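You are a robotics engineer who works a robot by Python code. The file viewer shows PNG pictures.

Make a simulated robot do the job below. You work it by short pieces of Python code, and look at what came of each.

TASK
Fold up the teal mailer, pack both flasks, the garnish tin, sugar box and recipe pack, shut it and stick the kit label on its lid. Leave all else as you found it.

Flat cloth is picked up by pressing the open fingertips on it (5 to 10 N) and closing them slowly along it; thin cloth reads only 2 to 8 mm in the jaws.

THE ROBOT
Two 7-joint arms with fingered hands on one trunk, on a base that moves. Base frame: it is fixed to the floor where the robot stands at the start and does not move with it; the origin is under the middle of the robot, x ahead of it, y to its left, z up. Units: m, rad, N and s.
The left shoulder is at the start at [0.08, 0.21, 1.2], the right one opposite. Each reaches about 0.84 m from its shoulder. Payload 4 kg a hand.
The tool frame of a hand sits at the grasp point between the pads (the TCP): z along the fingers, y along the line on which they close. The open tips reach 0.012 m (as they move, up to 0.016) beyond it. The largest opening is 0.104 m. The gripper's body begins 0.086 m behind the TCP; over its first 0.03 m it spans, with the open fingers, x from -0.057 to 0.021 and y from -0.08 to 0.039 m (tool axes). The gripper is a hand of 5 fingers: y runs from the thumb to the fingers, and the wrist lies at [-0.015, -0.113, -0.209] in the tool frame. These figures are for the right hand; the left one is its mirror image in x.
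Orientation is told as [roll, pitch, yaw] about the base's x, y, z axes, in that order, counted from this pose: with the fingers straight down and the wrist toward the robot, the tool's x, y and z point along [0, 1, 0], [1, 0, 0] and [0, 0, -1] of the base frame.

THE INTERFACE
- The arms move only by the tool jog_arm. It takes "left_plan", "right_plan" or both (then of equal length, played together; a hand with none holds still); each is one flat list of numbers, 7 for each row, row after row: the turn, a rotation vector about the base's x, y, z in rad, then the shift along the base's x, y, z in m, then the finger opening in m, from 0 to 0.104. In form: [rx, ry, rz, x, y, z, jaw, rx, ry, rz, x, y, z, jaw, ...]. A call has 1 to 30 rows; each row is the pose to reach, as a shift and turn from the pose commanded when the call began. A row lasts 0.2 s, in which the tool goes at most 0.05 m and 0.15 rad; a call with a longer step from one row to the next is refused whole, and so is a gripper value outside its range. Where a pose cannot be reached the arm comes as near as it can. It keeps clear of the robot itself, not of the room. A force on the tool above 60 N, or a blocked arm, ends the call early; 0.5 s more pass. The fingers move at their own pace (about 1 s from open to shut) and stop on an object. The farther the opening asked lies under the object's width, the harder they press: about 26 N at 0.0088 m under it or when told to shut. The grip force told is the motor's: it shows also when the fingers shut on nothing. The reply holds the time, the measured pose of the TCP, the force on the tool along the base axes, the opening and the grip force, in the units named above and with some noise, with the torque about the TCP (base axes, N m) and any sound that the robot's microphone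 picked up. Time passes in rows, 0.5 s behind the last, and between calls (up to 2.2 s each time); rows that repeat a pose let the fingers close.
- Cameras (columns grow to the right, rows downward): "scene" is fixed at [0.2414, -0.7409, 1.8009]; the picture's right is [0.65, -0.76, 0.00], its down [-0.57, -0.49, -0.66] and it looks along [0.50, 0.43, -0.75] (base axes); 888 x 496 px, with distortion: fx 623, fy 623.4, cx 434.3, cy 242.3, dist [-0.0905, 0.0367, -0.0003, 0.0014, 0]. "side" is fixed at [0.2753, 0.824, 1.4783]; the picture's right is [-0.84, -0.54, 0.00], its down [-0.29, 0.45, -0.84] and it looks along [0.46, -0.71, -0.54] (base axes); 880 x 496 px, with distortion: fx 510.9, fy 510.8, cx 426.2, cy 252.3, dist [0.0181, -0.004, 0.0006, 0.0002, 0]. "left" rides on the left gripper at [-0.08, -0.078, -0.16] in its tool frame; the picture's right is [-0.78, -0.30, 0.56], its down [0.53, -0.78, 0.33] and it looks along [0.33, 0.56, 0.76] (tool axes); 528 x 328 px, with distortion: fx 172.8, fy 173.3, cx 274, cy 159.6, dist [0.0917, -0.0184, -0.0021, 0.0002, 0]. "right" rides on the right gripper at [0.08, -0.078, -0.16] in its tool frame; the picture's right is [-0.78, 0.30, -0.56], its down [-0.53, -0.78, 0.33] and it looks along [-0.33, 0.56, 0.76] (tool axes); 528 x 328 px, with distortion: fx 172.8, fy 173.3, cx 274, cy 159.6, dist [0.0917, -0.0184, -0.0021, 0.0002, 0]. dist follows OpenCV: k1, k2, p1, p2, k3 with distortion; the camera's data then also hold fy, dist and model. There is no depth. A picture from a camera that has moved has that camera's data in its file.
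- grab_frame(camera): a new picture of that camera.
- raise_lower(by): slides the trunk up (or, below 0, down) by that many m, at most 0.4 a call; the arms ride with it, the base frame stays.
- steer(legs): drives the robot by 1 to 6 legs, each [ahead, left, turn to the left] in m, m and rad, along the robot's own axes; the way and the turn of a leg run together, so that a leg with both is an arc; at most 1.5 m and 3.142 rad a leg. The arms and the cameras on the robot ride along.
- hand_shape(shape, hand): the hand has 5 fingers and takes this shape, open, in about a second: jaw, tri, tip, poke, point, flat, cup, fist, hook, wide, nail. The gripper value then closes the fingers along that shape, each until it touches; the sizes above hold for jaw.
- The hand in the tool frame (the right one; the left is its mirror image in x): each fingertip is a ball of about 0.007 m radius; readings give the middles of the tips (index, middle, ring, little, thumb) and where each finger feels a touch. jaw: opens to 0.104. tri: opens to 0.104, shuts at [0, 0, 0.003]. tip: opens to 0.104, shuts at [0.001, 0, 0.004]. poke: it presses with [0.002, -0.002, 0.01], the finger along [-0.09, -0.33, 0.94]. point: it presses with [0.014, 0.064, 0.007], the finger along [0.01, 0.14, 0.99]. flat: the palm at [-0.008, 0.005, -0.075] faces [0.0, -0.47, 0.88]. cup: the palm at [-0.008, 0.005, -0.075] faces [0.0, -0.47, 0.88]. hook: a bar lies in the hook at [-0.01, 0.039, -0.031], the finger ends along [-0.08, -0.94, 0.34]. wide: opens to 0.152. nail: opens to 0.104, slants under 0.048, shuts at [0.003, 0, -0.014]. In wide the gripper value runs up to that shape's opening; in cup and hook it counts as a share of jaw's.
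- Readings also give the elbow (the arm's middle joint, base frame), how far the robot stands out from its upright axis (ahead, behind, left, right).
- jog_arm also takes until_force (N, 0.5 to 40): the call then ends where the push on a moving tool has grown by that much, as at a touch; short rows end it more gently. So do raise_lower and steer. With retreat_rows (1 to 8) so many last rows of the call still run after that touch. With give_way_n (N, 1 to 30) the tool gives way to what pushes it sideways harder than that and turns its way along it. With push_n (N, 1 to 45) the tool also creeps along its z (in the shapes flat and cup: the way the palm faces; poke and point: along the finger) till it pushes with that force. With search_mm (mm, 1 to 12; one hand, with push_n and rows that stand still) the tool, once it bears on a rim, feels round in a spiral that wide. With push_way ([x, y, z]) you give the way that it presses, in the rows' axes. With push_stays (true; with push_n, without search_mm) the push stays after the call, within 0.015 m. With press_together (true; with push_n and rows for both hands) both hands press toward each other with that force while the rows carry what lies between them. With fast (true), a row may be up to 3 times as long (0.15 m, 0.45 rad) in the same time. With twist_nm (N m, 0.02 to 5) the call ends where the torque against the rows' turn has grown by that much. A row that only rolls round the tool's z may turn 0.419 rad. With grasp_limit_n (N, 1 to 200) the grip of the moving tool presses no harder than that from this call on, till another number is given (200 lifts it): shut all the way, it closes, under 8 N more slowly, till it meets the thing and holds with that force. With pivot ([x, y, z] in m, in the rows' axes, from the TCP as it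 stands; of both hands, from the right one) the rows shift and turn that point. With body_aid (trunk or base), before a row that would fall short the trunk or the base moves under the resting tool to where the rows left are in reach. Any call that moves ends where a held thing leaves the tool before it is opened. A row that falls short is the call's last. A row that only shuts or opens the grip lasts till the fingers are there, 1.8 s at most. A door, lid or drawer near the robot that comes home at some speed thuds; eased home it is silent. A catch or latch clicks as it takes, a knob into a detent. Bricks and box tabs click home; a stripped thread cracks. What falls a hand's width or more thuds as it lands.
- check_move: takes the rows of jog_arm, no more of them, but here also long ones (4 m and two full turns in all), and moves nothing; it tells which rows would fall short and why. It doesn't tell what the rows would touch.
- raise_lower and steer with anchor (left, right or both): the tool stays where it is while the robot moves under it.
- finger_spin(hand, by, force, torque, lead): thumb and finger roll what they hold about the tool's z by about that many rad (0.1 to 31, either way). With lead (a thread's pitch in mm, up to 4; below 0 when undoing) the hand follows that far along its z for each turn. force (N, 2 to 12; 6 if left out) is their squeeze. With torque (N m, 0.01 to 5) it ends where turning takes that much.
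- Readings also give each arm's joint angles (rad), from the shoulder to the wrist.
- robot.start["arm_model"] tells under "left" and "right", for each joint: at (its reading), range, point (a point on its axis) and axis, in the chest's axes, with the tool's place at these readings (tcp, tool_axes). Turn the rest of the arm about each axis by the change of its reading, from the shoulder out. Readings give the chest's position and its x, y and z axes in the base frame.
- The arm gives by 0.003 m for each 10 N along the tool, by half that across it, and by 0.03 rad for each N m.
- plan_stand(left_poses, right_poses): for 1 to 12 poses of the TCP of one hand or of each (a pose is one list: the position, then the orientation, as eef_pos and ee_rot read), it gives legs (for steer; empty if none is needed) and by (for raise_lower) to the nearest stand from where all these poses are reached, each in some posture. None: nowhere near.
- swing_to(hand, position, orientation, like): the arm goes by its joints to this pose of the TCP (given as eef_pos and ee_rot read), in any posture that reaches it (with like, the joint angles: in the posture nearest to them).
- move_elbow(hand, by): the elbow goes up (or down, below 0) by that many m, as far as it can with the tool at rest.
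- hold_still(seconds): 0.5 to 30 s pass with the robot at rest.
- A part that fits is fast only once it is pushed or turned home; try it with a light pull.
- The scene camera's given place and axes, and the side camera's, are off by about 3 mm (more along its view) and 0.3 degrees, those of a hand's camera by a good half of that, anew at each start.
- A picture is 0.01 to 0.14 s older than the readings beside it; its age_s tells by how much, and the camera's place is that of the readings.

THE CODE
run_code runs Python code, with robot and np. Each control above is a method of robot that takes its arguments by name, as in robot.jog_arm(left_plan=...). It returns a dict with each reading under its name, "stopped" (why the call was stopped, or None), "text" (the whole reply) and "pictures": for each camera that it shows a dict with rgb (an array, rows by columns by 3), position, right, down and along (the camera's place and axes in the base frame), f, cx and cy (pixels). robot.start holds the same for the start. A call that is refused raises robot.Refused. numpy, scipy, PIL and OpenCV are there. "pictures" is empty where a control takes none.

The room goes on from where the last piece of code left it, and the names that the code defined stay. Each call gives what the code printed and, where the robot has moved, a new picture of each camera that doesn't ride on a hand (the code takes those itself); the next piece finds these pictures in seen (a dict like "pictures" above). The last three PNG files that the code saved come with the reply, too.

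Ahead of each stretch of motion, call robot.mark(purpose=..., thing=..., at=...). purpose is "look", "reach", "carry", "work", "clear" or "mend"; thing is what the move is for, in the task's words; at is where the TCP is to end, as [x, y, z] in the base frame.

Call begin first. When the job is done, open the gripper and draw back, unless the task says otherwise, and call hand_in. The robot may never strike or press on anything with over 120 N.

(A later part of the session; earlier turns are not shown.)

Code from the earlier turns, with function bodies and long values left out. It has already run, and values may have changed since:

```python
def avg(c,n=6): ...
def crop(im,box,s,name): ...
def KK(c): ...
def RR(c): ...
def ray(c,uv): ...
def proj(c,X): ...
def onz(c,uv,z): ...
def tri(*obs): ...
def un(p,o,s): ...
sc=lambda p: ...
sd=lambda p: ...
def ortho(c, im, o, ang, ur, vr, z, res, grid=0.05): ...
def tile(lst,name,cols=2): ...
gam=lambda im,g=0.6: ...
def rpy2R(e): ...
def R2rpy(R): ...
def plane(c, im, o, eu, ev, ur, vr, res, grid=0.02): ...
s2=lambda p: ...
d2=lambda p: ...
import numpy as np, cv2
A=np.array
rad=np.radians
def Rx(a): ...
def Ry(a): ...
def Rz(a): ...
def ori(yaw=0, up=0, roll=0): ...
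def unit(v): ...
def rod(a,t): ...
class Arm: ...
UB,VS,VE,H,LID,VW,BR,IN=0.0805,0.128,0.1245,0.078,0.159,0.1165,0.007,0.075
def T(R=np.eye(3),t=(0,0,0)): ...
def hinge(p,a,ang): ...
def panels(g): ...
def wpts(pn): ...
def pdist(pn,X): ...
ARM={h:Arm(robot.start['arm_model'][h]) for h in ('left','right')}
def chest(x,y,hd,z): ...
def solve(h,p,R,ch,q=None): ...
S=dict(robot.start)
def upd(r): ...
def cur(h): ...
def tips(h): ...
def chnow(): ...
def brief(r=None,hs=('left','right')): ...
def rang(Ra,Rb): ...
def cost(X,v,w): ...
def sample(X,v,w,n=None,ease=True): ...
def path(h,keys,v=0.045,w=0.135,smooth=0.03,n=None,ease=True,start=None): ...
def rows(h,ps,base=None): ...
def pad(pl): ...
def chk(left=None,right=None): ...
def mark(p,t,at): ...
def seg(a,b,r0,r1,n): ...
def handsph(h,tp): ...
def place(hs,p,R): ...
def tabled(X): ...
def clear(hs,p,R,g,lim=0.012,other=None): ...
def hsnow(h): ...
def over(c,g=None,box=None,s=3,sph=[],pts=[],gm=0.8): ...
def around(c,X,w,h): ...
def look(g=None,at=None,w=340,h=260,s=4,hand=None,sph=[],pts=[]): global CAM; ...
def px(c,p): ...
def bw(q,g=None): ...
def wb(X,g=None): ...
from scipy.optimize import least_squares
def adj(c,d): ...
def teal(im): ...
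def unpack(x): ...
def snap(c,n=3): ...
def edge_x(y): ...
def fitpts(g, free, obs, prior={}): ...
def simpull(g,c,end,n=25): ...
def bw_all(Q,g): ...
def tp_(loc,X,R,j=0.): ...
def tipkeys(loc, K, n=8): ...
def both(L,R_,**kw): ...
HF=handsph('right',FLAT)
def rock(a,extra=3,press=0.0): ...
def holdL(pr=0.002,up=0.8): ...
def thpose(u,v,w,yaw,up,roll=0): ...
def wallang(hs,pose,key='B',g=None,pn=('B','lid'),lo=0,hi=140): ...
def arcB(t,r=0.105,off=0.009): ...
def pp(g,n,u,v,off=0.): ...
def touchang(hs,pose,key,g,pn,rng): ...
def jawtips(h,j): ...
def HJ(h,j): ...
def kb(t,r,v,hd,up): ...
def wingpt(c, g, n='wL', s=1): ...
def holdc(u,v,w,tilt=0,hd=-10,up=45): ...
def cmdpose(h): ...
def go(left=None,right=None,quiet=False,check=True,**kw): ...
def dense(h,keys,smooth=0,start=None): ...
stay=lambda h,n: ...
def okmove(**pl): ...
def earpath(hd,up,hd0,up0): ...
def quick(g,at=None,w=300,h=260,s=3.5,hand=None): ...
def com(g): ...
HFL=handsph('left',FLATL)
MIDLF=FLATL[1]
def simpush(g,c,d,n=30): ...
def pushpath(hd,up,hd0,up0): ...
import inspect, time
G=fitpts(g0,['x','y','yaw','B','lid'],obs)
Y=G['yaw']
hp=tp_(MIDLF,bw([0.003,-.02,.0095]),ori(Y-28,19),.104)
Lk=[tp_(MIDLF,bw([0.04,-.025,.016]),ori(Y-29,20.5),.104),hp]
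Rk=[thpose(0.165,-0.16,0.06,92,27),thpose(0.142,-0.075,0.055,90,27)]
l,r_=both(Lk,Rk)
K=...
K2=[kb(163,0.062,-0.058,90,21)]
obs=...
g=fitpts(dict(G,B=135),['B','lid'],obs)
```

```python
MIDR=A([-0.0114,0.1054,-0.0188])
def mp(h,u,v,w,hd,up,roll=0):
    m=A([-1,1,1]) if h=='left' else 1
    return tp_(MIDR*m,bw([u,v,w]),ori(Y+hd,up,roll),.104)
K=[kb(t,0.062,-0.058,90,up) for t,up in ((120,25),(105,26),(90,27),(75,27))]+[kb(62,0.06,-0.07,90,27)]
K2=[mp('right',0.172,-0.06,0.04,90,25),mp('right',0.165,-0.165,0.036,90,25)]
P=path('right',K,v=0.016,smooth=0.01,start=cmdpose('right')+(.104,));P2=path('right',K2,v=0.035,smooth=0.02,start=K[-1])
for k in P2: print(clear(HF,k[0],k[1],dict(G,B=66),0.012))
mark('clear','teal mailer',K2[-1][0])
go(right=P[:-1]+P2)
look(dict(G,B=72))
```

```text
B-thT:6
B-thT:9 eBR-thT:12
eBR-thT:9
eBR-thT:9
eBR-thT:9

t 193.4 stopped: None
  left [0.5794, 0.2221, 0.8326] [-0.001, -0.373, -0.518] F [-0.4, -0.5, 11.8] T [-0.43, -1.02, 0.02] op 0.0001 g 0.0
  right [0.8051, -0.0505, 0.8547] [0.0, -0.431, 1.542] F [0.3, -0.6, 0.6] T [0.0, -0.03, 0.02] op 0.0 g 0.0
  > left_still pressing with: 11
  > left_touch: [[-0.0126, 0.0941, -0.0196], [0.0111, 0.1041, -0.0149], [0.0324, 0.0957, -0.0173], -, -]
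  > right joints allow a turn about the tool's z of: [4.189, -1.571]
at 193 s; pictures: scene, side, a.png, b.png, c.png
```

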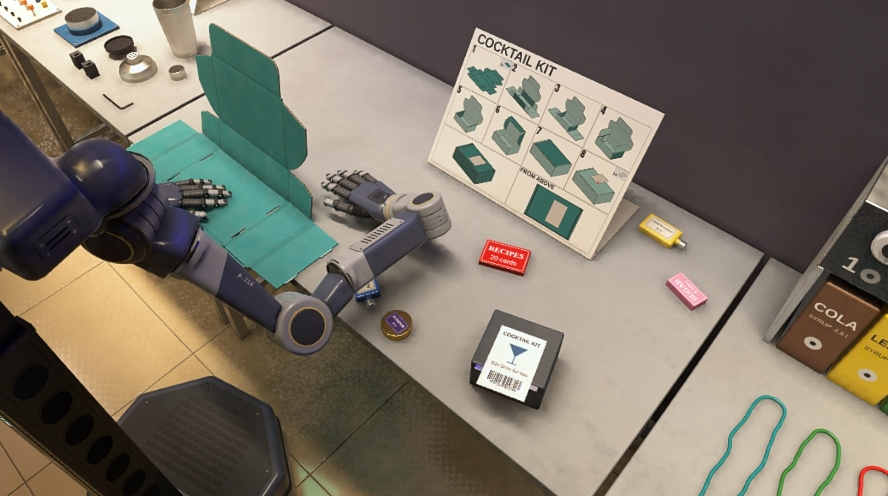

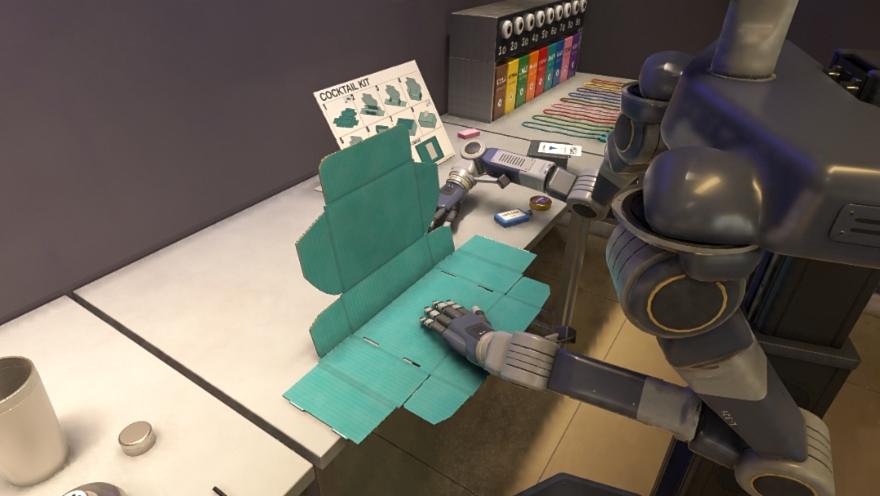

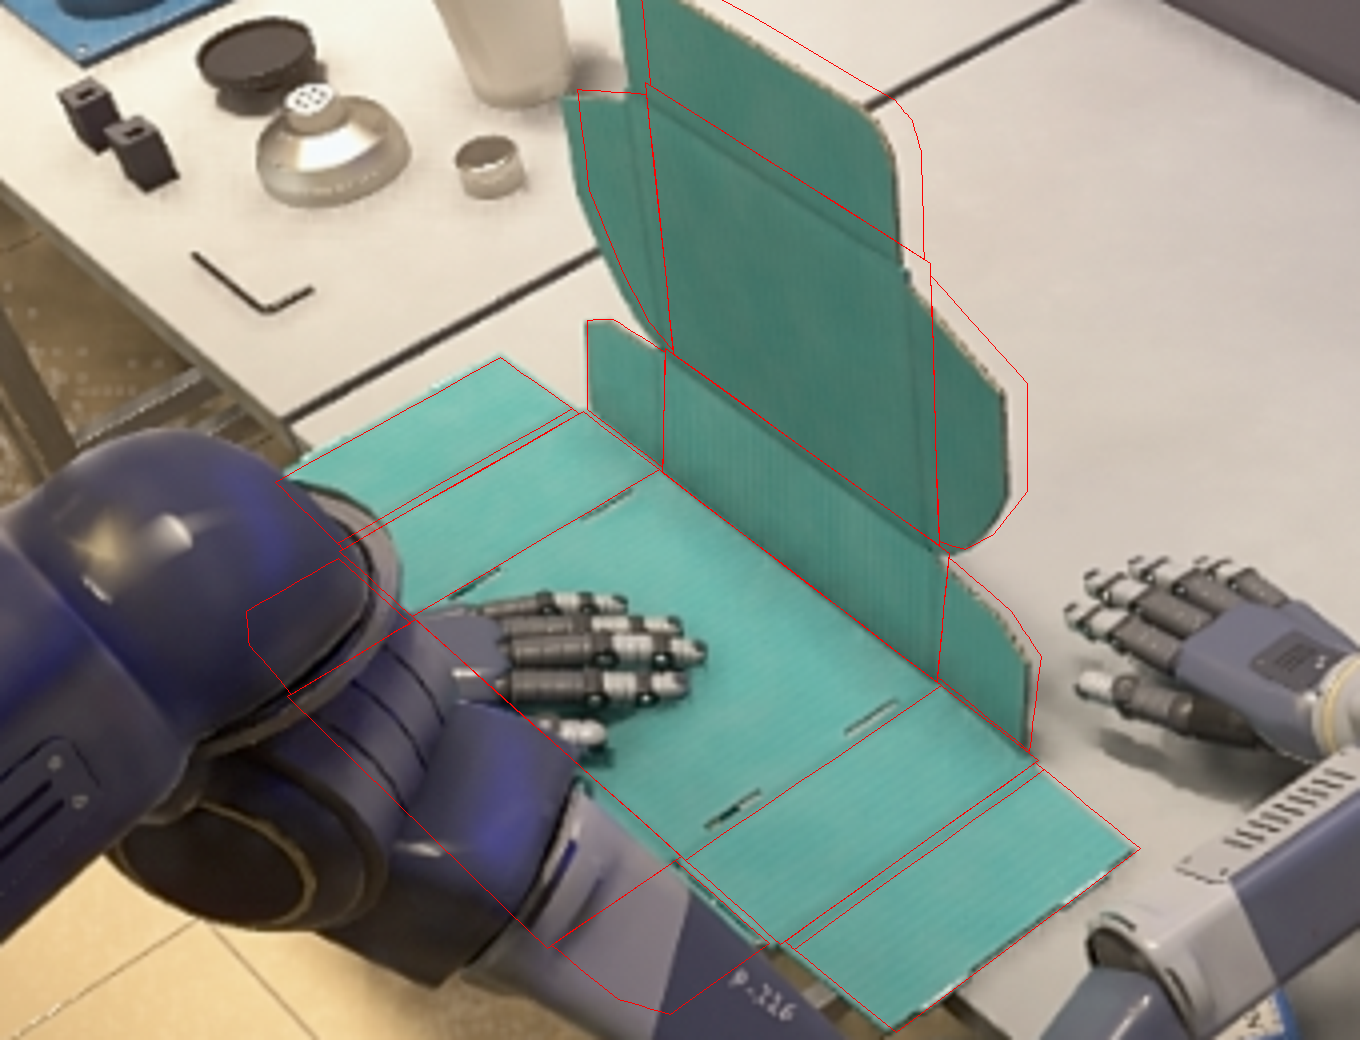

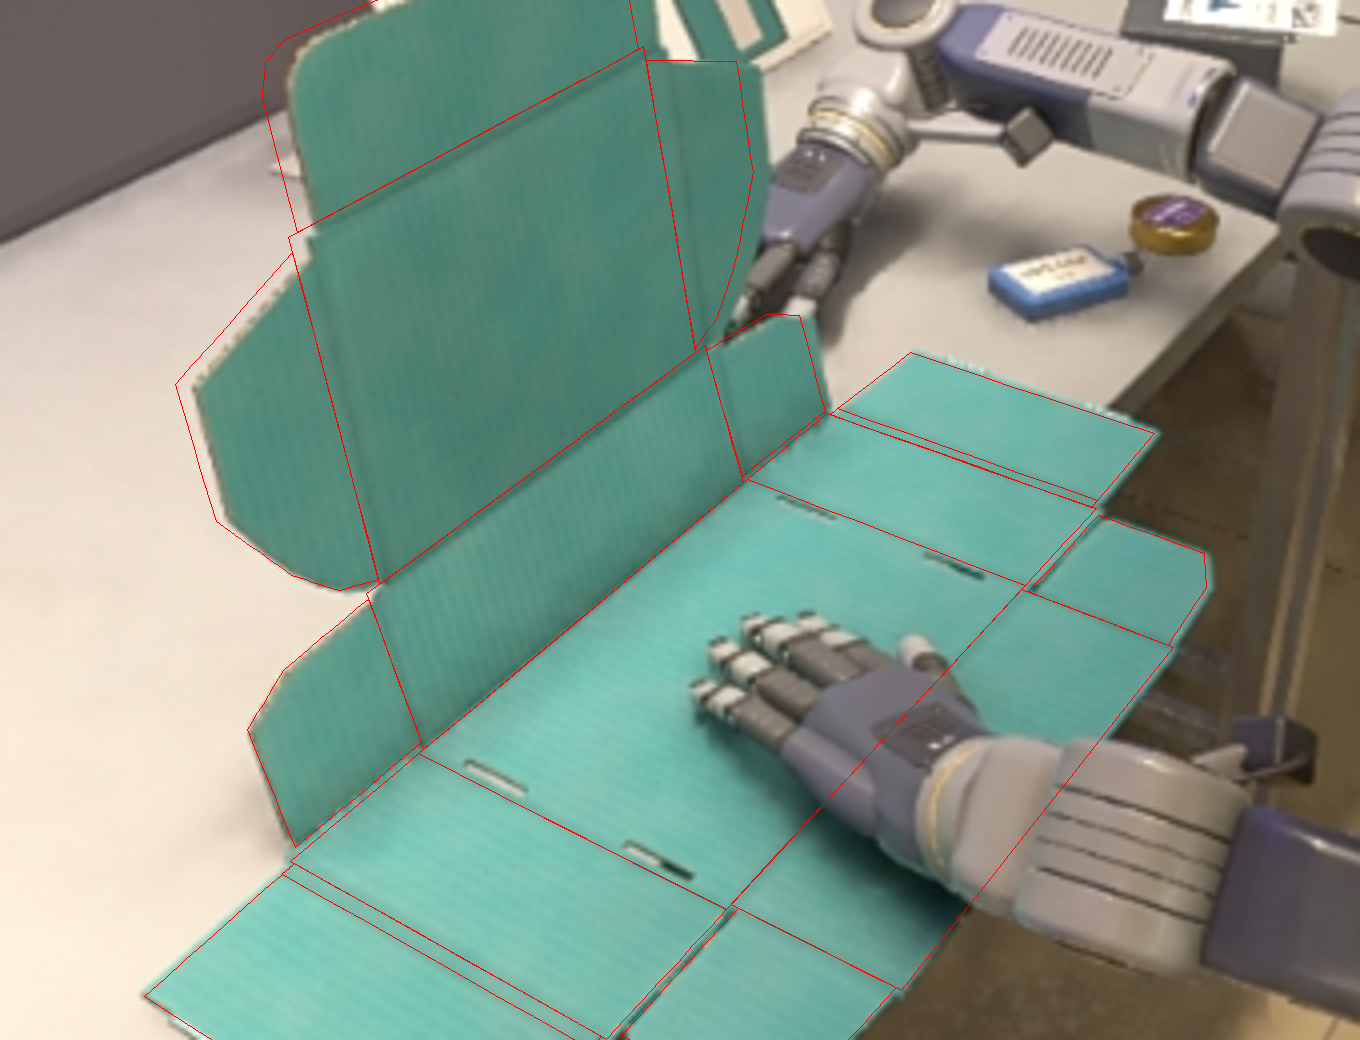

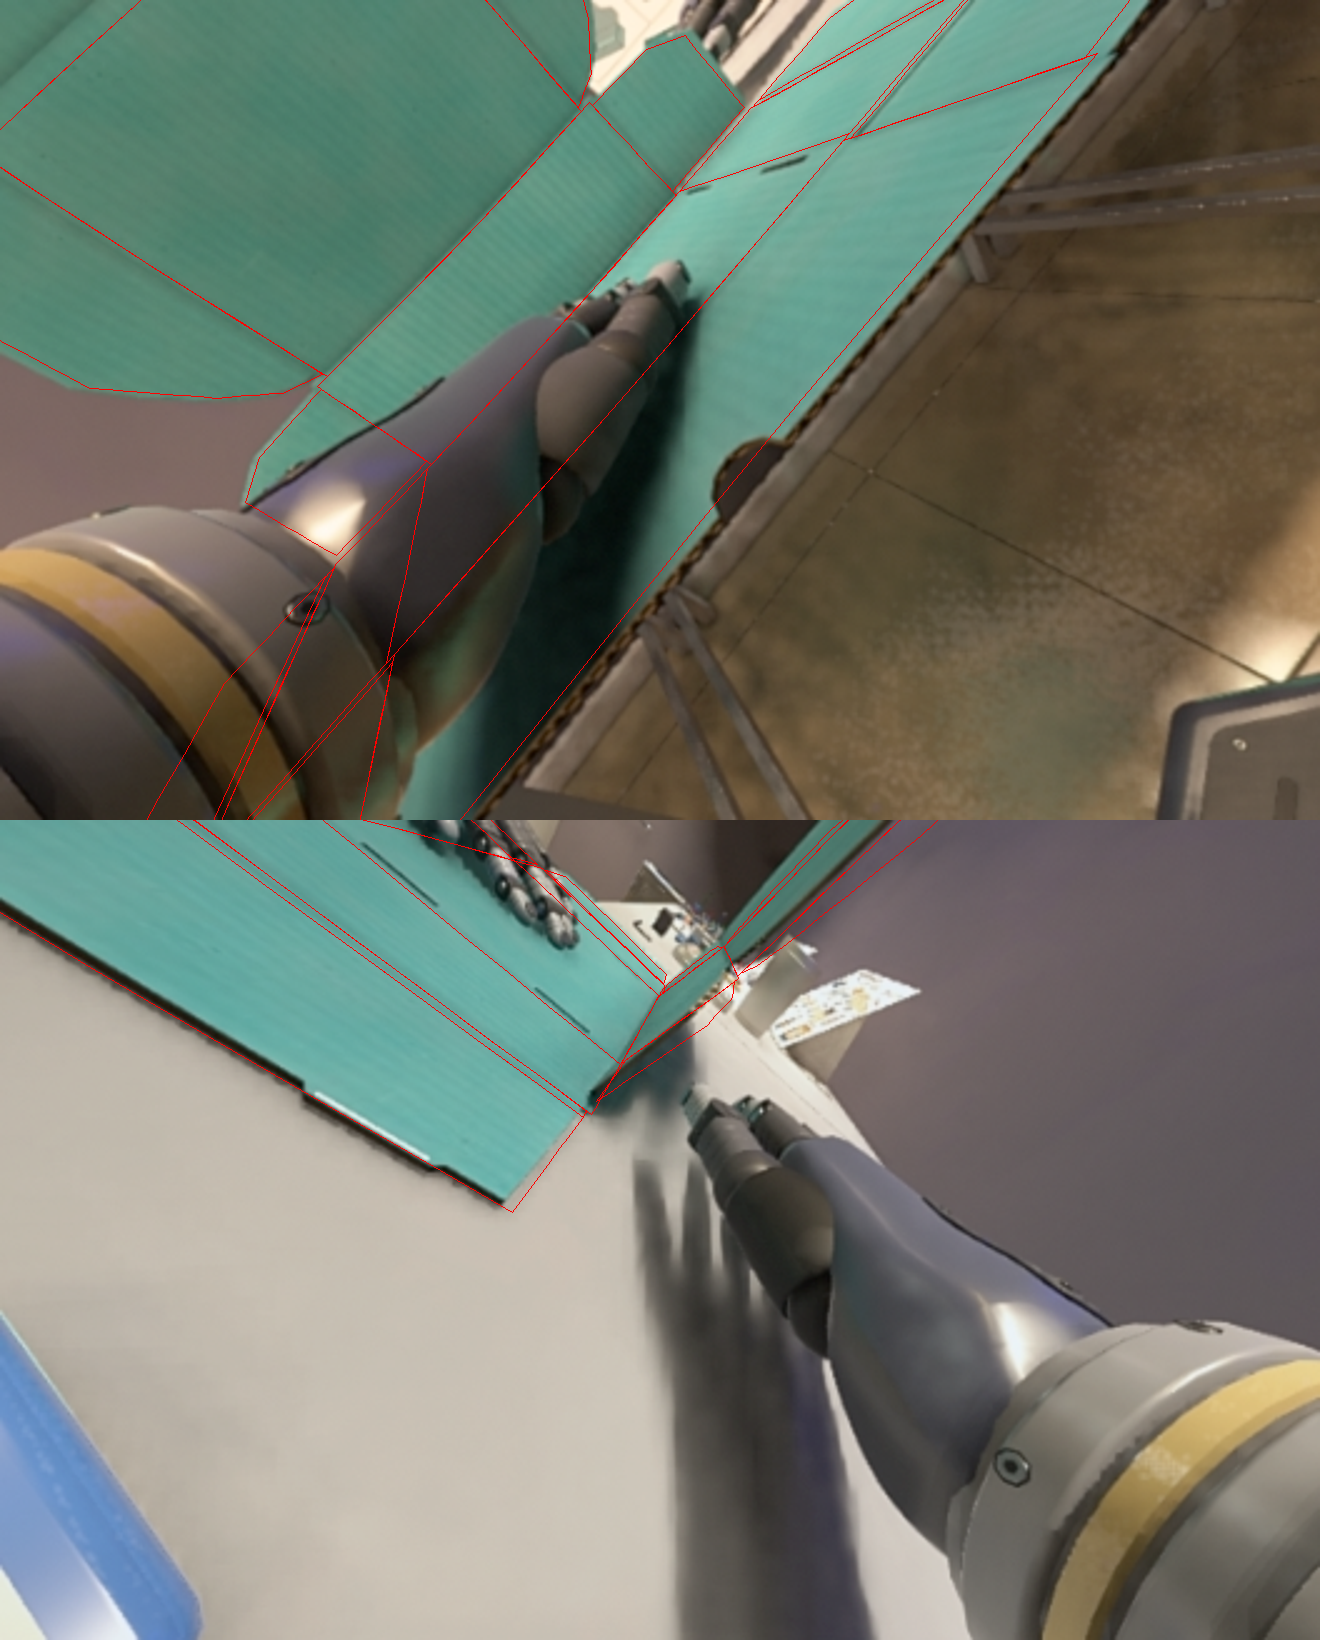

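```python
obs=[('wL',(.287,.186),'scene',(563,97)),('wR',(.287,-.186),'scene',(1003,397)),('iL',(.0755,.288),'scene',(499,359)),('iR',(.0755,-.288),'scene',(1137,850)),('iR',(-.0755,-.288),'scene',(887,1031)),('bot',(.044,-.121),'scene',(871,719)),('bot',(-.044,-.121),'scene',(733,809)),('B',(.1585,-.1165),'scene',(935,548)),
('iL',(.0755,.288),'side',(147,996)),('iR',(.0755,-.288),'side',(913,353)),('iR',(-.0755,-.288),'side',(1159,433)),('bot',(.044,.121),'side',(495,777)),('bot',(-.044,.121),'side',(660,860)),('bot',(.044,-.121),'side',(806,507)),('bot',(-.044,-.121),'side',(954,564)),('wR',(.287,-.186),'side',(760,64)),('wL',(.287,.186),'side',(195,390)),('eBL',(.141,.2015),'side',(250,730)),('B',(.1585,.1165),'side',(384,583))]
G=fitpts(dict(G,B=75),['x','y','yaw','B','lid'],obs);Y=G['yaw']
def edgepts(pn,step=0.012):
    W=wpts(pn);return np.vstack([np.linspace(a,b,max(2,int(np.linalg.norm(b-a)/step)),endpoint=False) for a,b in zip(W,np.roll(W,-1,0))])
KK=dict(B=.15,F=.14,lid=.5,tuck=.14,sL=.1,sR=.1,iL=.06,iR=.06,eFL=.05,eFR=.05,eBL=.05,eBR=.05,wL=.1,wR=.1)
def qsim(g,dofs,hs,poses,pn,pairs=(),k={},rest={},every=4,verbose=True):
    # quasi-static, frictionless: hand spheres against panels pn, edges of panel a against panel b
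    x=A([g.get(d,0.) for d in dofs],float);r0=A([rest.get(d,g.get(d,0.)) for d in dofs],float);kk=A([k.get(d,KK[d]) for d in dofs]);out=[]
    for i,ps in enumerate(poses):
        h_=hs(ps[2]) if callable(hs) else hs;X=place(h_,ps[0],ps[1])
        def pen(x):
            P_=panels(dict(g,**dict(zip(dofs,x))));o=[np.maximum(0,X[:,3]-pdist(P_[n],X[:,:3])) for n in pn]
            o2=[np.maximum(0,0.0015-pdist(P_[b],EP[a]@P_[a][0][:3,:3].T+P_[a][0][:3,3])) for a,b in pairs];return o,o2
        if i==0:
            P0=panels(g);EP={a:(edgepts(P0[a])-P0[a][0][:3,3])@P0[a][0][:3,:3] for a,b in pairs}
        def res(y): o,o2=pen(y);return np.r_[np.sqrt(kk)*rad(y-r0),0.6*rad(y-x),np.sqrt(8000)*np.concatenate(o+o2)]
        for _ in range(2): x=least_squares(res,x,diff_step=None,x_scale=2.,max_nfev=12).x
        o,o2=pen(x);c=['%s-%s:%.1f'%(n,h_[1][d.argmax()],d.sum()*8000) for n,d in zip(pn,o) if d.max()>1e-6]+['%s|%s:%.1f'%(a,b,d.sum()*8000) for (a,b),d in zip(pairs,o2) if d.max()>1e-6]
        out.append(x.copy())
        if verbose and (i%every==0 or i==len(poses)-1): print(i,dict(zip(dofs,x.round().astype(int).tolist())),' '.join(c))
    return dict(g,**dict(zip(dofs,map(float,x))))
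Ke=[mp('right',0.125,-0.168,0.03,90,24),mp('right',0.085,-0.160,0.03,90,24),mp('right',0.05,-0.143,0.032,90,24),mp('right',0.028,-0.118,0.036,90,24),mp('right',0.022,-0.085,0.036,90,24)]
t0=time.time();qsim(dict(G,B=73),['B','eBR'],HF,path('right',Ke,v=0.003,ease=False,smooth=0.01),['B','eBR','wR','lid'],every=4);print(time.time()-t0)
print(okmove(right=path('right',Ke)))
```

```text
{'x': 0.6598, 'y': 0.2046, 'yaw': -2.1279, 'B': 72.5525, 'lid': 11.6906} res [1.2 0.8 0.6 0.6 1.4 0.7 1.1 0.  0.7 0.4 0.6 0.2 0.8 1.  1.1 0.3 0.6 0.2 0.4]
0 {'B': 73, 'eBR': 2} 
4 {'B': 73, 'eBR': 2} 
8 {'B': 73, 'eBR': 2} 
12 {'B': 73, 'eBR': 2} 
16 {'B': 75, 'eBR': 6} eBR-idxT:0.1
20 {'B': 78, 'eBR': 17} eBR-idxT:0.3
24 {'B': 79, 'eBR': 29} eBR-idxT:0.5
28 {'B': 80, 'eBR': 42} eBR-idxT:0.7
32 {'B': 79, 'eBR': 54} eBR-idxT:0.9
36 {'B': 78, 'eBR': 65} eBR-idxT:0.9
40 {'B': 78, 'eBR': 77} eBR-midT:1.6
44 {'B': 74, 'eBR': 89} eBR-midT:1.6
48 {'B': 72, 'eBR': 98} eBR-midT:1.5
52 {'B': 71, 'eBR': 107} eBR-midT:1.4
56 {'B': 67, 'eBR': 115} eBR-ringT:2.1
60 {'B': 65, 'eBR': 125} eBR-ringT:2.0
62 {'B': 64, 'eBR': 129} eBR-ringT:1.9
3.0902435779571533
(True, 'every row is in reach')
at 193 s; pictures: scene, side
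```

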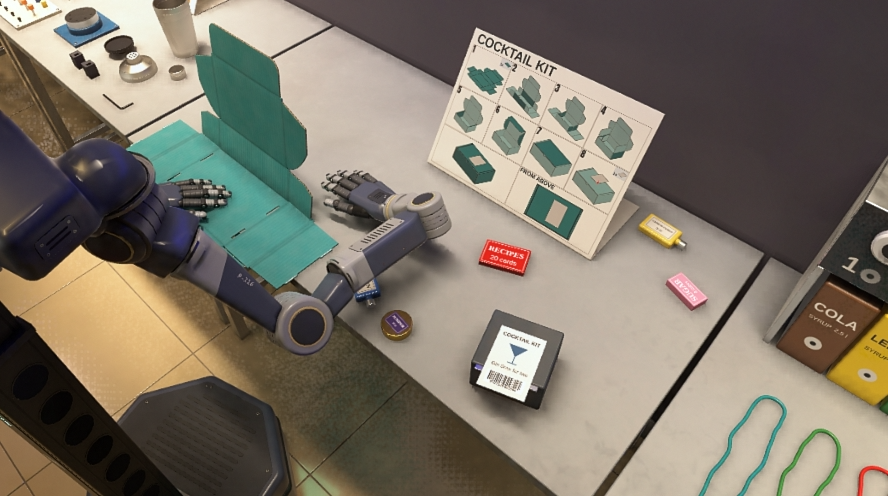

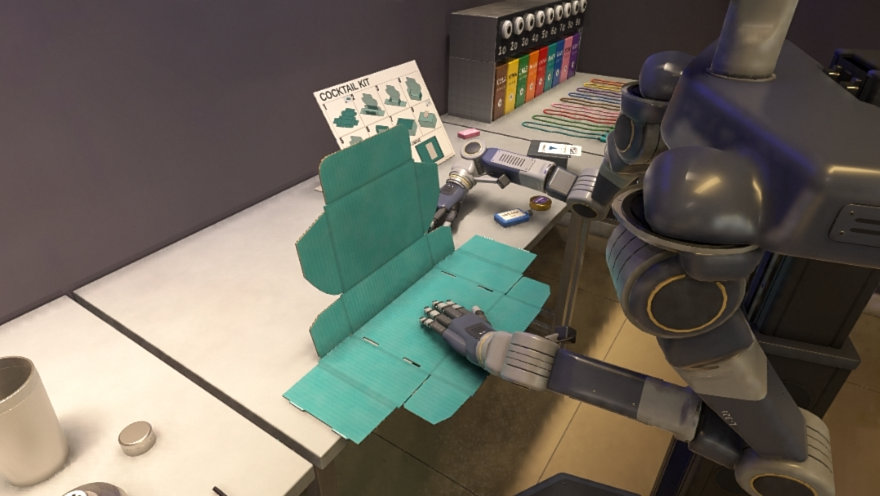

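```python
Ke=[mp('right',0.125,-0.168,0.03,90,24),mp('right',0.085,-0.160,0.031,90,24),mp('right',0.05,-0.143,0.037,90,24),mp('right',0.03,-0.118,0.044,90,24),mp('right',0.026,-0.082,0.047,90,24)]
g=qsim(dict(G,B=71),['B','eBR'],HF,path('right',Ke,v=0.003,ease=False,smooth=0.01),['B','eBR','wR','lid'],every=12)
mark('work','teal mailer',Ke[-1][0])
go(right=path('right',Ke,v=0.016,smooth=0.01))
look(g)
```

```text
0 {'B': 71, 'eBR': 2} 
12 {'B': 71, 'eBR': 2} 
24 {'B': 78, 'eBR': 30} eBR-idxT:0.5
36 {'B': 76, 'eBR': 65} eBR-idxT:0.9
48 {'B': 70, 'eBR': 98} eBR-midT:1.5
60 {'B': 61, 'eBR': 124} eBR-ringT:1.9
63 {'B': 60, 'eBR': 129} eBR-ringT:1.8
t 197.3 stopped: None
  left [0.5792, 0.2219, 0.8324] [-0.004, -0.372, -0.515] F [0.5, 0.7, 10.9] T [-0.41, -0.89, 0.01] op 0.0001 g 0.1
  right [0.6689, 0.0313, 0.8682] [-0.002, -0.419, 1.534] F [-0.1, -0.5, 0.2] T [0.05, -0.02, 0.02] op 0.0958 g 0.0
  > left_still pressing with: 11
  > left_touch: [[-0.0121, 0.0938, -0.019], [0.0108, 0.1037, -0.0154], [0.0331, 0.0949, -0.0195], -, -]
  > right_touch: [-, -, [-0.0374, 0.105, -0.0231], -, -]
  > right joints allow a turn about the tool's z of: [2.967, -2.443]
Traceback (most recent call last):
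  File "code62", line 5, in <module>
    look(g)
    ~~~~^^^
  File "code2", line 12, in proj
    return cv2.projectPoints(Y,np.zeros(3),np.zeros(3),KK(c),np.array(c['dist'],float))[0][:,0]
                                                       ~~^^^
TypeError: 'dict' object is not callable
at 197 s; pictures: scene, side
```

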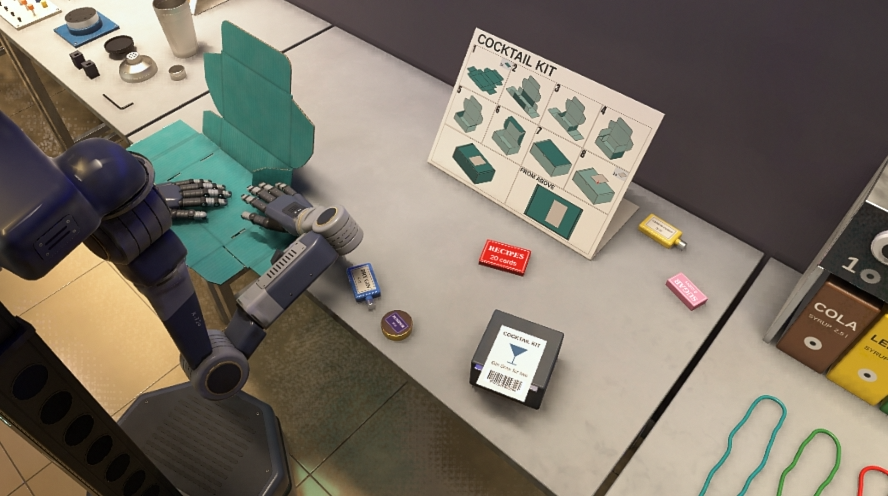

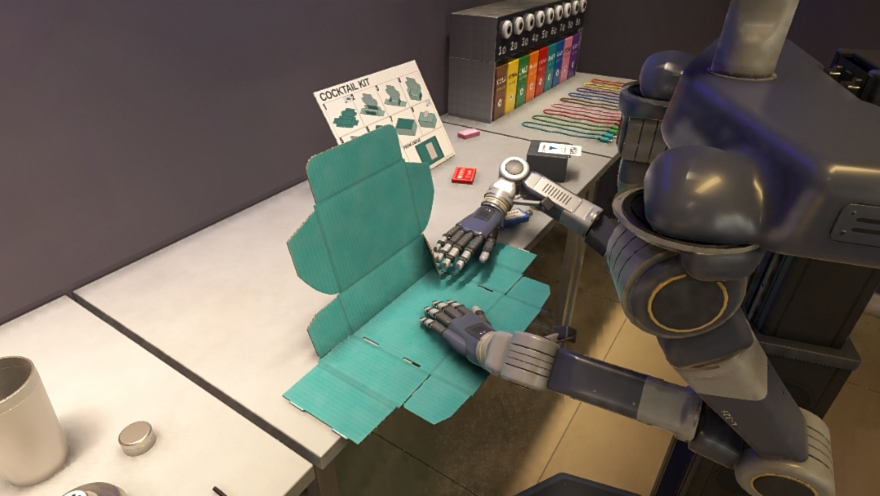

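```python
KS=KK
def KK(c): return A([[c['f'],0,c['cx']],[0,c.get('fy',c['f']),c['cy']],[0,0,1.]])
src=inspect.getsource(qsim).replace('KK[d]','KS[d]');exec(src)
print([k for k in CAM['scene'] if k!='rgb'], CAM['scene'].get('fy'))
look(g)
```

```text
['position', 'right', 'down', 'along', 'f', 'cx', 'cy', 'fy', 'dist', 'model', 'age_s'] 623.4
at 197 s; pictures: a.png, b.png, c.png
```

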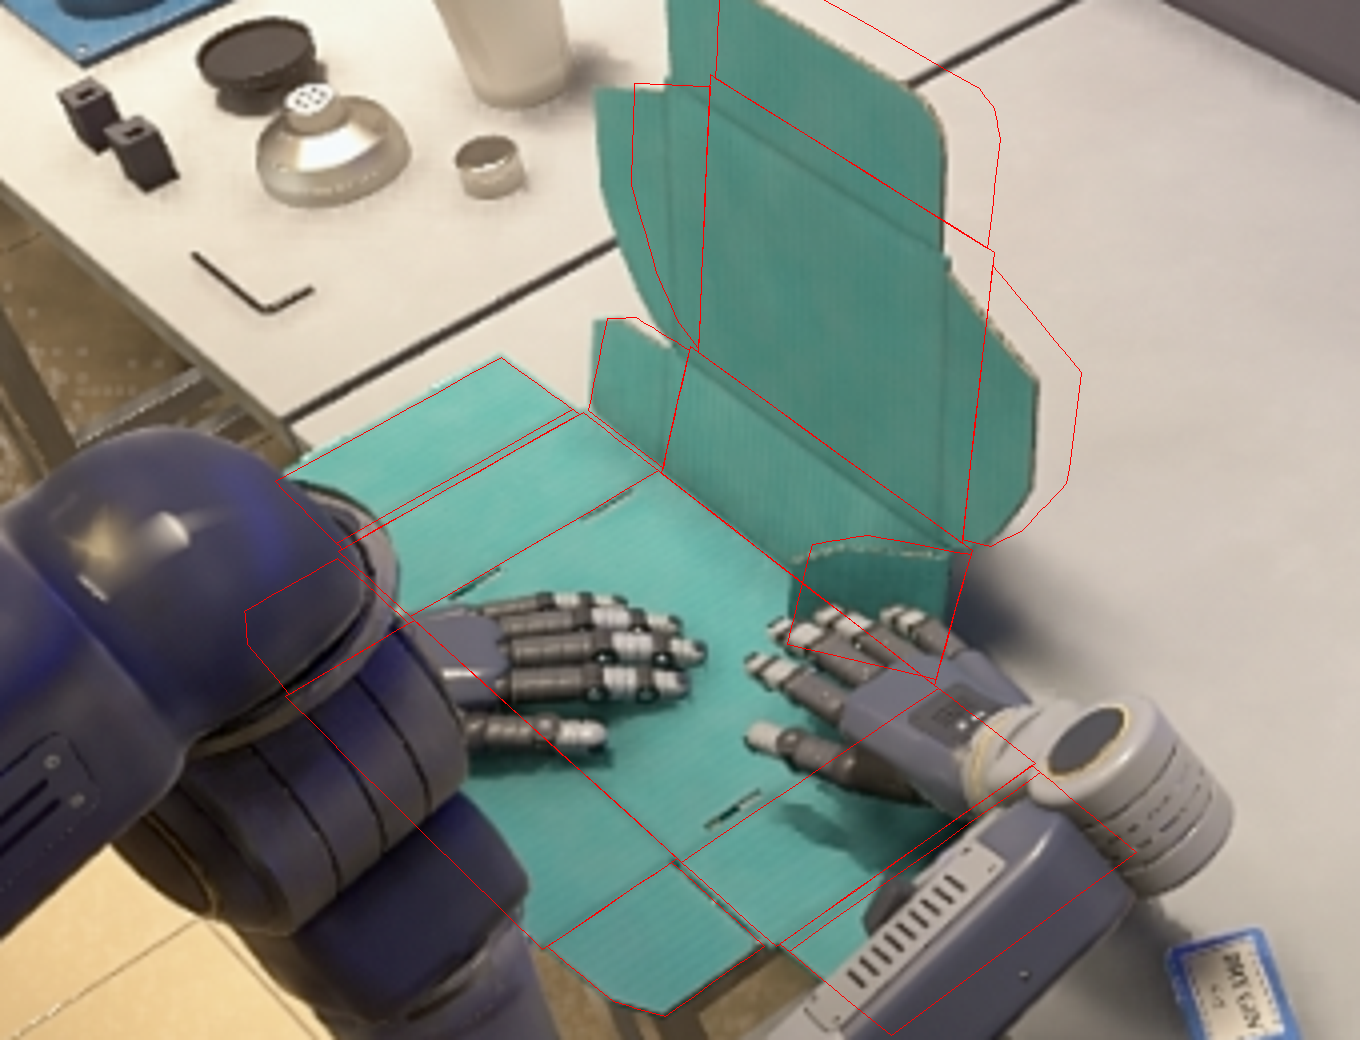

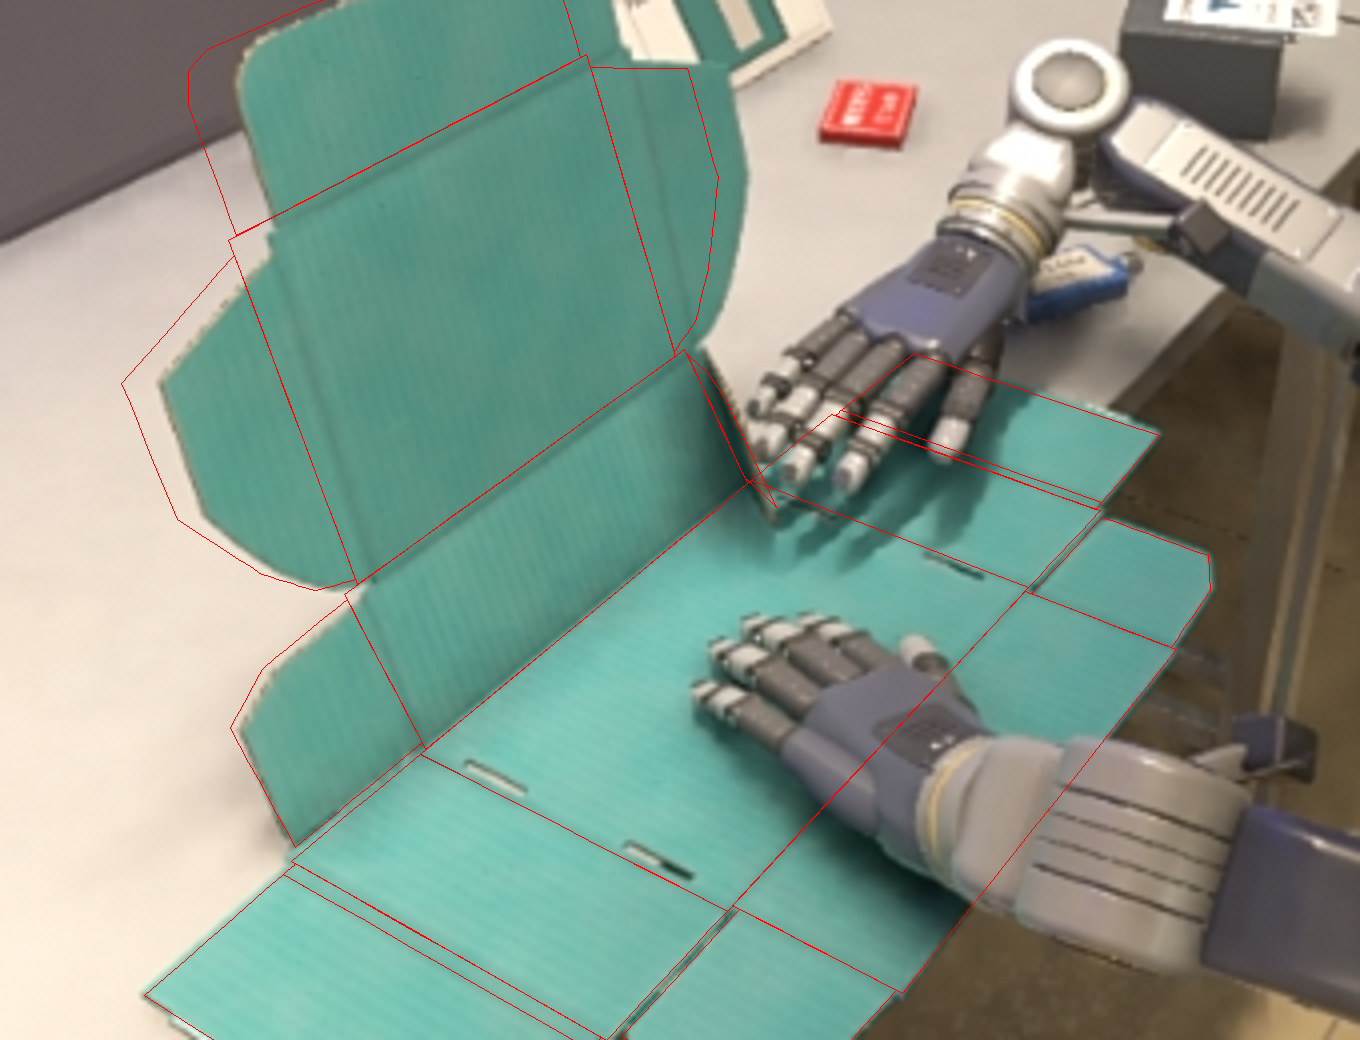

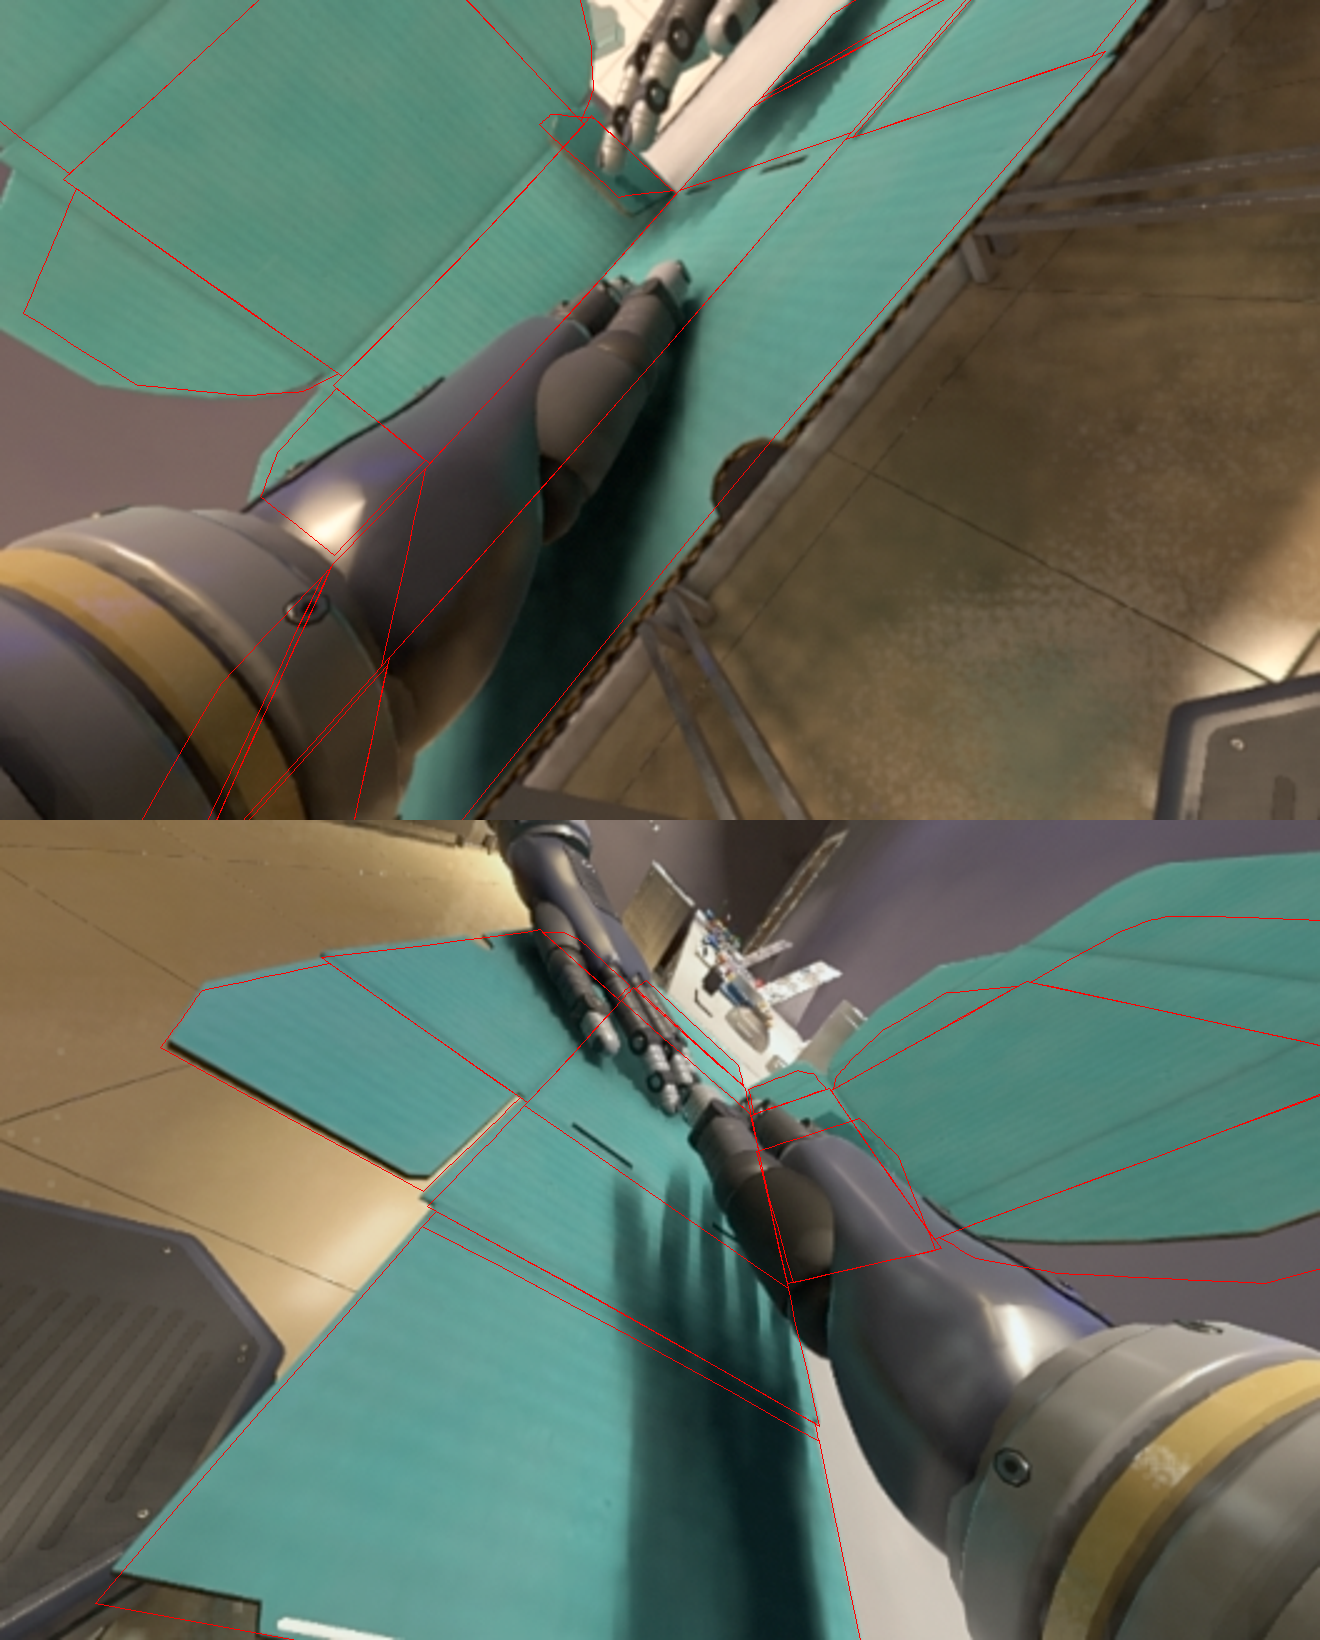

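```python
def chat(x,y,hd,z=1.2): return A([x,y,z]),Rz(hd)
def feas(h,poses,ch,q=None,show=True):
    out=[]
    for p,R,j in poses:
        q,e,el=solve(h,p,R,ch,q);lim=ARM[h].lim;mg=np.minimum(q-lim[:,0],lim[:,1]-q);wr=p+R@A([-.015 if h=='right' else .015,-.113,-.209])
        out.append((e,mg.min()))
        if show: print('  ',h,'e%.3f'%e,'j%d:%.2f'%(mg.argmin()+1,mg.min()),q.round(1),'el',el.round(2),'wr',wr.round(2))
    return out
G.update(B=68,eBR=72)
Lh=mp('left',-0.018,-0.172,0.0095,-50,17)
def arcS(t,r,off=0.009,v0=0.2095,w0=0.002):
    t=rad(t);return v0+r*np.cos(t)+off*np.sin(t),w0+r*np.sin(t)-off*np.cos(t)
def ki(t,u,r,hd,up): v,w=arcS(t,r);return mp('right',u,-v,w,hd,up)
Ki=[mp('right',-0.10,-0.285,-0.022,35,27),mp('right',-0.064,-0.266,-0.018,35,27),ki(15,-0.064,.056,37,27),ki(40,-0.062,.056,48,27),ki(65,-0.052,.056,62,27),ki(90,-0.04,.056,70,27),ki(120,-0.035,.056,72,25),ki(150,-0.035,.056,72,22)]
print(clear(HFL,Lh[0],Lh[1],G,0.015))
Rh=tp_([-.003,.002,.004],bw([0,-0.015,.0085]),ori(Y+85,8),0.)
def kf(t,r,v,hd,up):
    t=rad(t);return mp('left',-(UB+r*np.cos(t)+.009*np.sin(t)),v,r*np.sin(t)-.009*np.cos(t),hd,up)
Kf=[kf(-8,.06,.05,-35,30),kf(45,.06,.05,-35,28),kf(90,.06,.05,-35,25),kf(130,.06,.05,-35,20)]
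KeL=[mp('left',0.165,0.165,.036,-90,25),mp('left',0.085,0.16,.031,-90,24),mp('left',0.026,0.082,.047,-90,24)]
for b in ((0.2,0.205,-2),(0.15,0.17,0)):
    ch=chat(*b);print(b)
    feas('left',[Lh],ch);feas('right',Ki[::2]+[Ki[-1],Rh],ch);feas('left',Kf+KeL,ch)
```

```text
bot-litT:9 F-thP:14 eFR-thT:12 sR-midT:2 table-midT:4
(0.2, 0.205, -2)
   left e0.000 j4:0.68 [-0.5 -0.  -0.2  1.9  0.2 -0.9 -0.2] el [0.26 0.43 0.9 ] wr [0.48 0.24 1.01]
   right e0.000 j6:0.26 [ 0.5 -0.2  0.7  1.7  1.3 -1.8 -1.7] el [0.2  0.05 0.91] wr [ 0.32 -0.23  0.93]
   right e0.000 j6:0.52 [-0.2 -0.4  1.   1.8  1.4 -1.5 -1.5] el [ 0.15 -0.    0.92] wr [ 0.36 -0.22  0.96]
   right e0.007 j6:0.02 [ 1.2  0.2 -0.4  1.6  1.3 -2.  -1.5] el [ 0.28 -0.06  0.9 ] wr [ 0.46 -0.28  1.  ]
   right e0.000 j6:0.25 [ 1.5  0.5 -1.   1.6  1.5 -1.8 -1.4] el [ 0.26 -0.13  0.93] wr [ 0.53 -0.25  1.02]
   right e0.000 j6:0.32 [ 1.5  0.4 -1.1  1.6  1.5 -1.7 -1.4] el [ 0.25 -0.13  0.93] wr [ 0.53 -0.22  1.01]
   right e0.000 j6:0.79 [ 0.6  0.9 -1.2  1.5  1.4 -1.2 -0.8] el [ 0.44 -0.15  1.  ] wr [0.65 0.05 1.08]
   left e0.000 j2:0.20 [ 0.3 -1.   0.1  2.   1.5 -0.8 -1.9] el [0.03 0.36 1.04] wr [0.3  0.43 0.92]
   left e0.000 j2:0.15 [ 0.3 -1.   0.1  2.3  1.3 -0.9 -1.6] el [0.03 0.35 1.05] wr [0.31 0.43 0.98]
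   left e0.000 j4:0.21 [ 0.2 -0.8  0.   2.4  1.  -0.9 -1.2] el [0.06 0.38 1.01] wr [0.35 0.43 1.02]
   left e0.000 j4:0.23 [ 0.1 -0.6 -0.   2.3  0.7 -1.1 -0.9] el [0.11 0.4  0.95] wr [0.4  0.42 1.04]
   left e0.226 j4:0.02 [ 0.4  1.5  0.1  0.1  0.9 -1.6 -2.2] el [0.56 0.53 1.16] wr [0.84 0.64 1.  ]
   left e0.000 j6:0.21 [ 0.6  1.  -0.6  0.5  1.5 -1.8 -1.9] el [0.48 0.56 1.02] wr [0.76 0.64 1.  ]
   left e0.000 j6:0.45 [ 0.9  0.8 -1.1  1.1  1.8 -1.6 -1.5] el [0.4  0.6  0.99] wr [0.7  0.56 1.01]
(0.15, 0.17, 0)
   left e0.000 j4:0.77 [-0.5  0.1 -0.   1.8  0.4 -1.  -0.5] el [0.23 0.38 0.9 ] wr [0.48 0.24 1.01]
   right e0.000 j6:0.43 [ 0.6 -0.3  0.4  1.8  1.2 -1.6 -1.6] el [0.16 0.02 0.91] wr [ 0.32 -0.23  0.93]
   right e0.000 j6:0.52 [ 0.3 -0.2  0.6  1.8  1.2 -1.5 -1.4] el [ 0.15 -0.01  0.91] wr [ 0.36 -0.22  0.96]
   right e0.000 j6:0.12 [ 1.   0.2 -0.2  1.6  1.2 -1.9 -1.4] el [ 0.25 -0.08  0.9 ] wr [ 0.46 -0.28  1.  ]
   right e0.000 j6:0.35 [ 1.3  0.5 -0.9  1.5  1.5 -1.7 -1.3] el [ 0.25 -0.16  0.93] wr [ 0.53 -0.25  1.02]
   right e0.000 j6:0.46 [ 1.3  0.5 -1.1  1.6  1.5 -1.5 -1.3] el [ 0.24 -0.17  0.93] wr [ 0.53 -0.22  1.01]
   right e0.000 j6:0.82 [ 0.4  0.9 -1.1  1.3  1.4 -1.2 -0.8] el [ 0.44 -0.15  1.02] wr [0.65 0.05 1.08]
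   left e0.000 j2:0.43 [ 0.1 -0.7  0.2  2.   1.4 -0.9 -1.6] el [0.02 0.35 0.99] wr [0.3  0.43 0.92]
   left e0.000 j4:0.37 [ 0.1 -0.7  0.2  2.2  1.2 -1.  -1.3] el [0.02 0.35 0.98] wr [0.31 0.43 0.98]
   left e0.000 j4:0.32 [ 0.  -0.5  0.2  2.2  1.  -1.1 -1. ] el [0.07 0.37 0.95] wr [0.35 0.43 1.02]
   left e0.000 j4:0.38 [-0.1 -0.3  0.3  2.2  0.8 -1.2 -0.8] el [0.13 0.39 0.92] wr [0.4  0.42 1.04]
   left e0.401 j4:0.02 [ 0.5  1.7  0.2  0.1  0.7 -1.5 -2.3] el [0.49 0.52 1.23] wr [0.84 0.64 1.  ]
   left e0.194 j4:0.02 [ 0.5  1.4  0.2  0.1  0.7 -1.7 -2.2] el [0.49 0.52 1.14] wr [0.76 0.64 1.  ]
   left e0.000 j6:0.27 [ 0.6  0.9 -0.7  0.8  1.6 -1.7 -1.7] el [0.4  0.52 1.  ] wr [0.7  0.56 1.01]
at 197 s; pictures: none, as the robot has not moved
```

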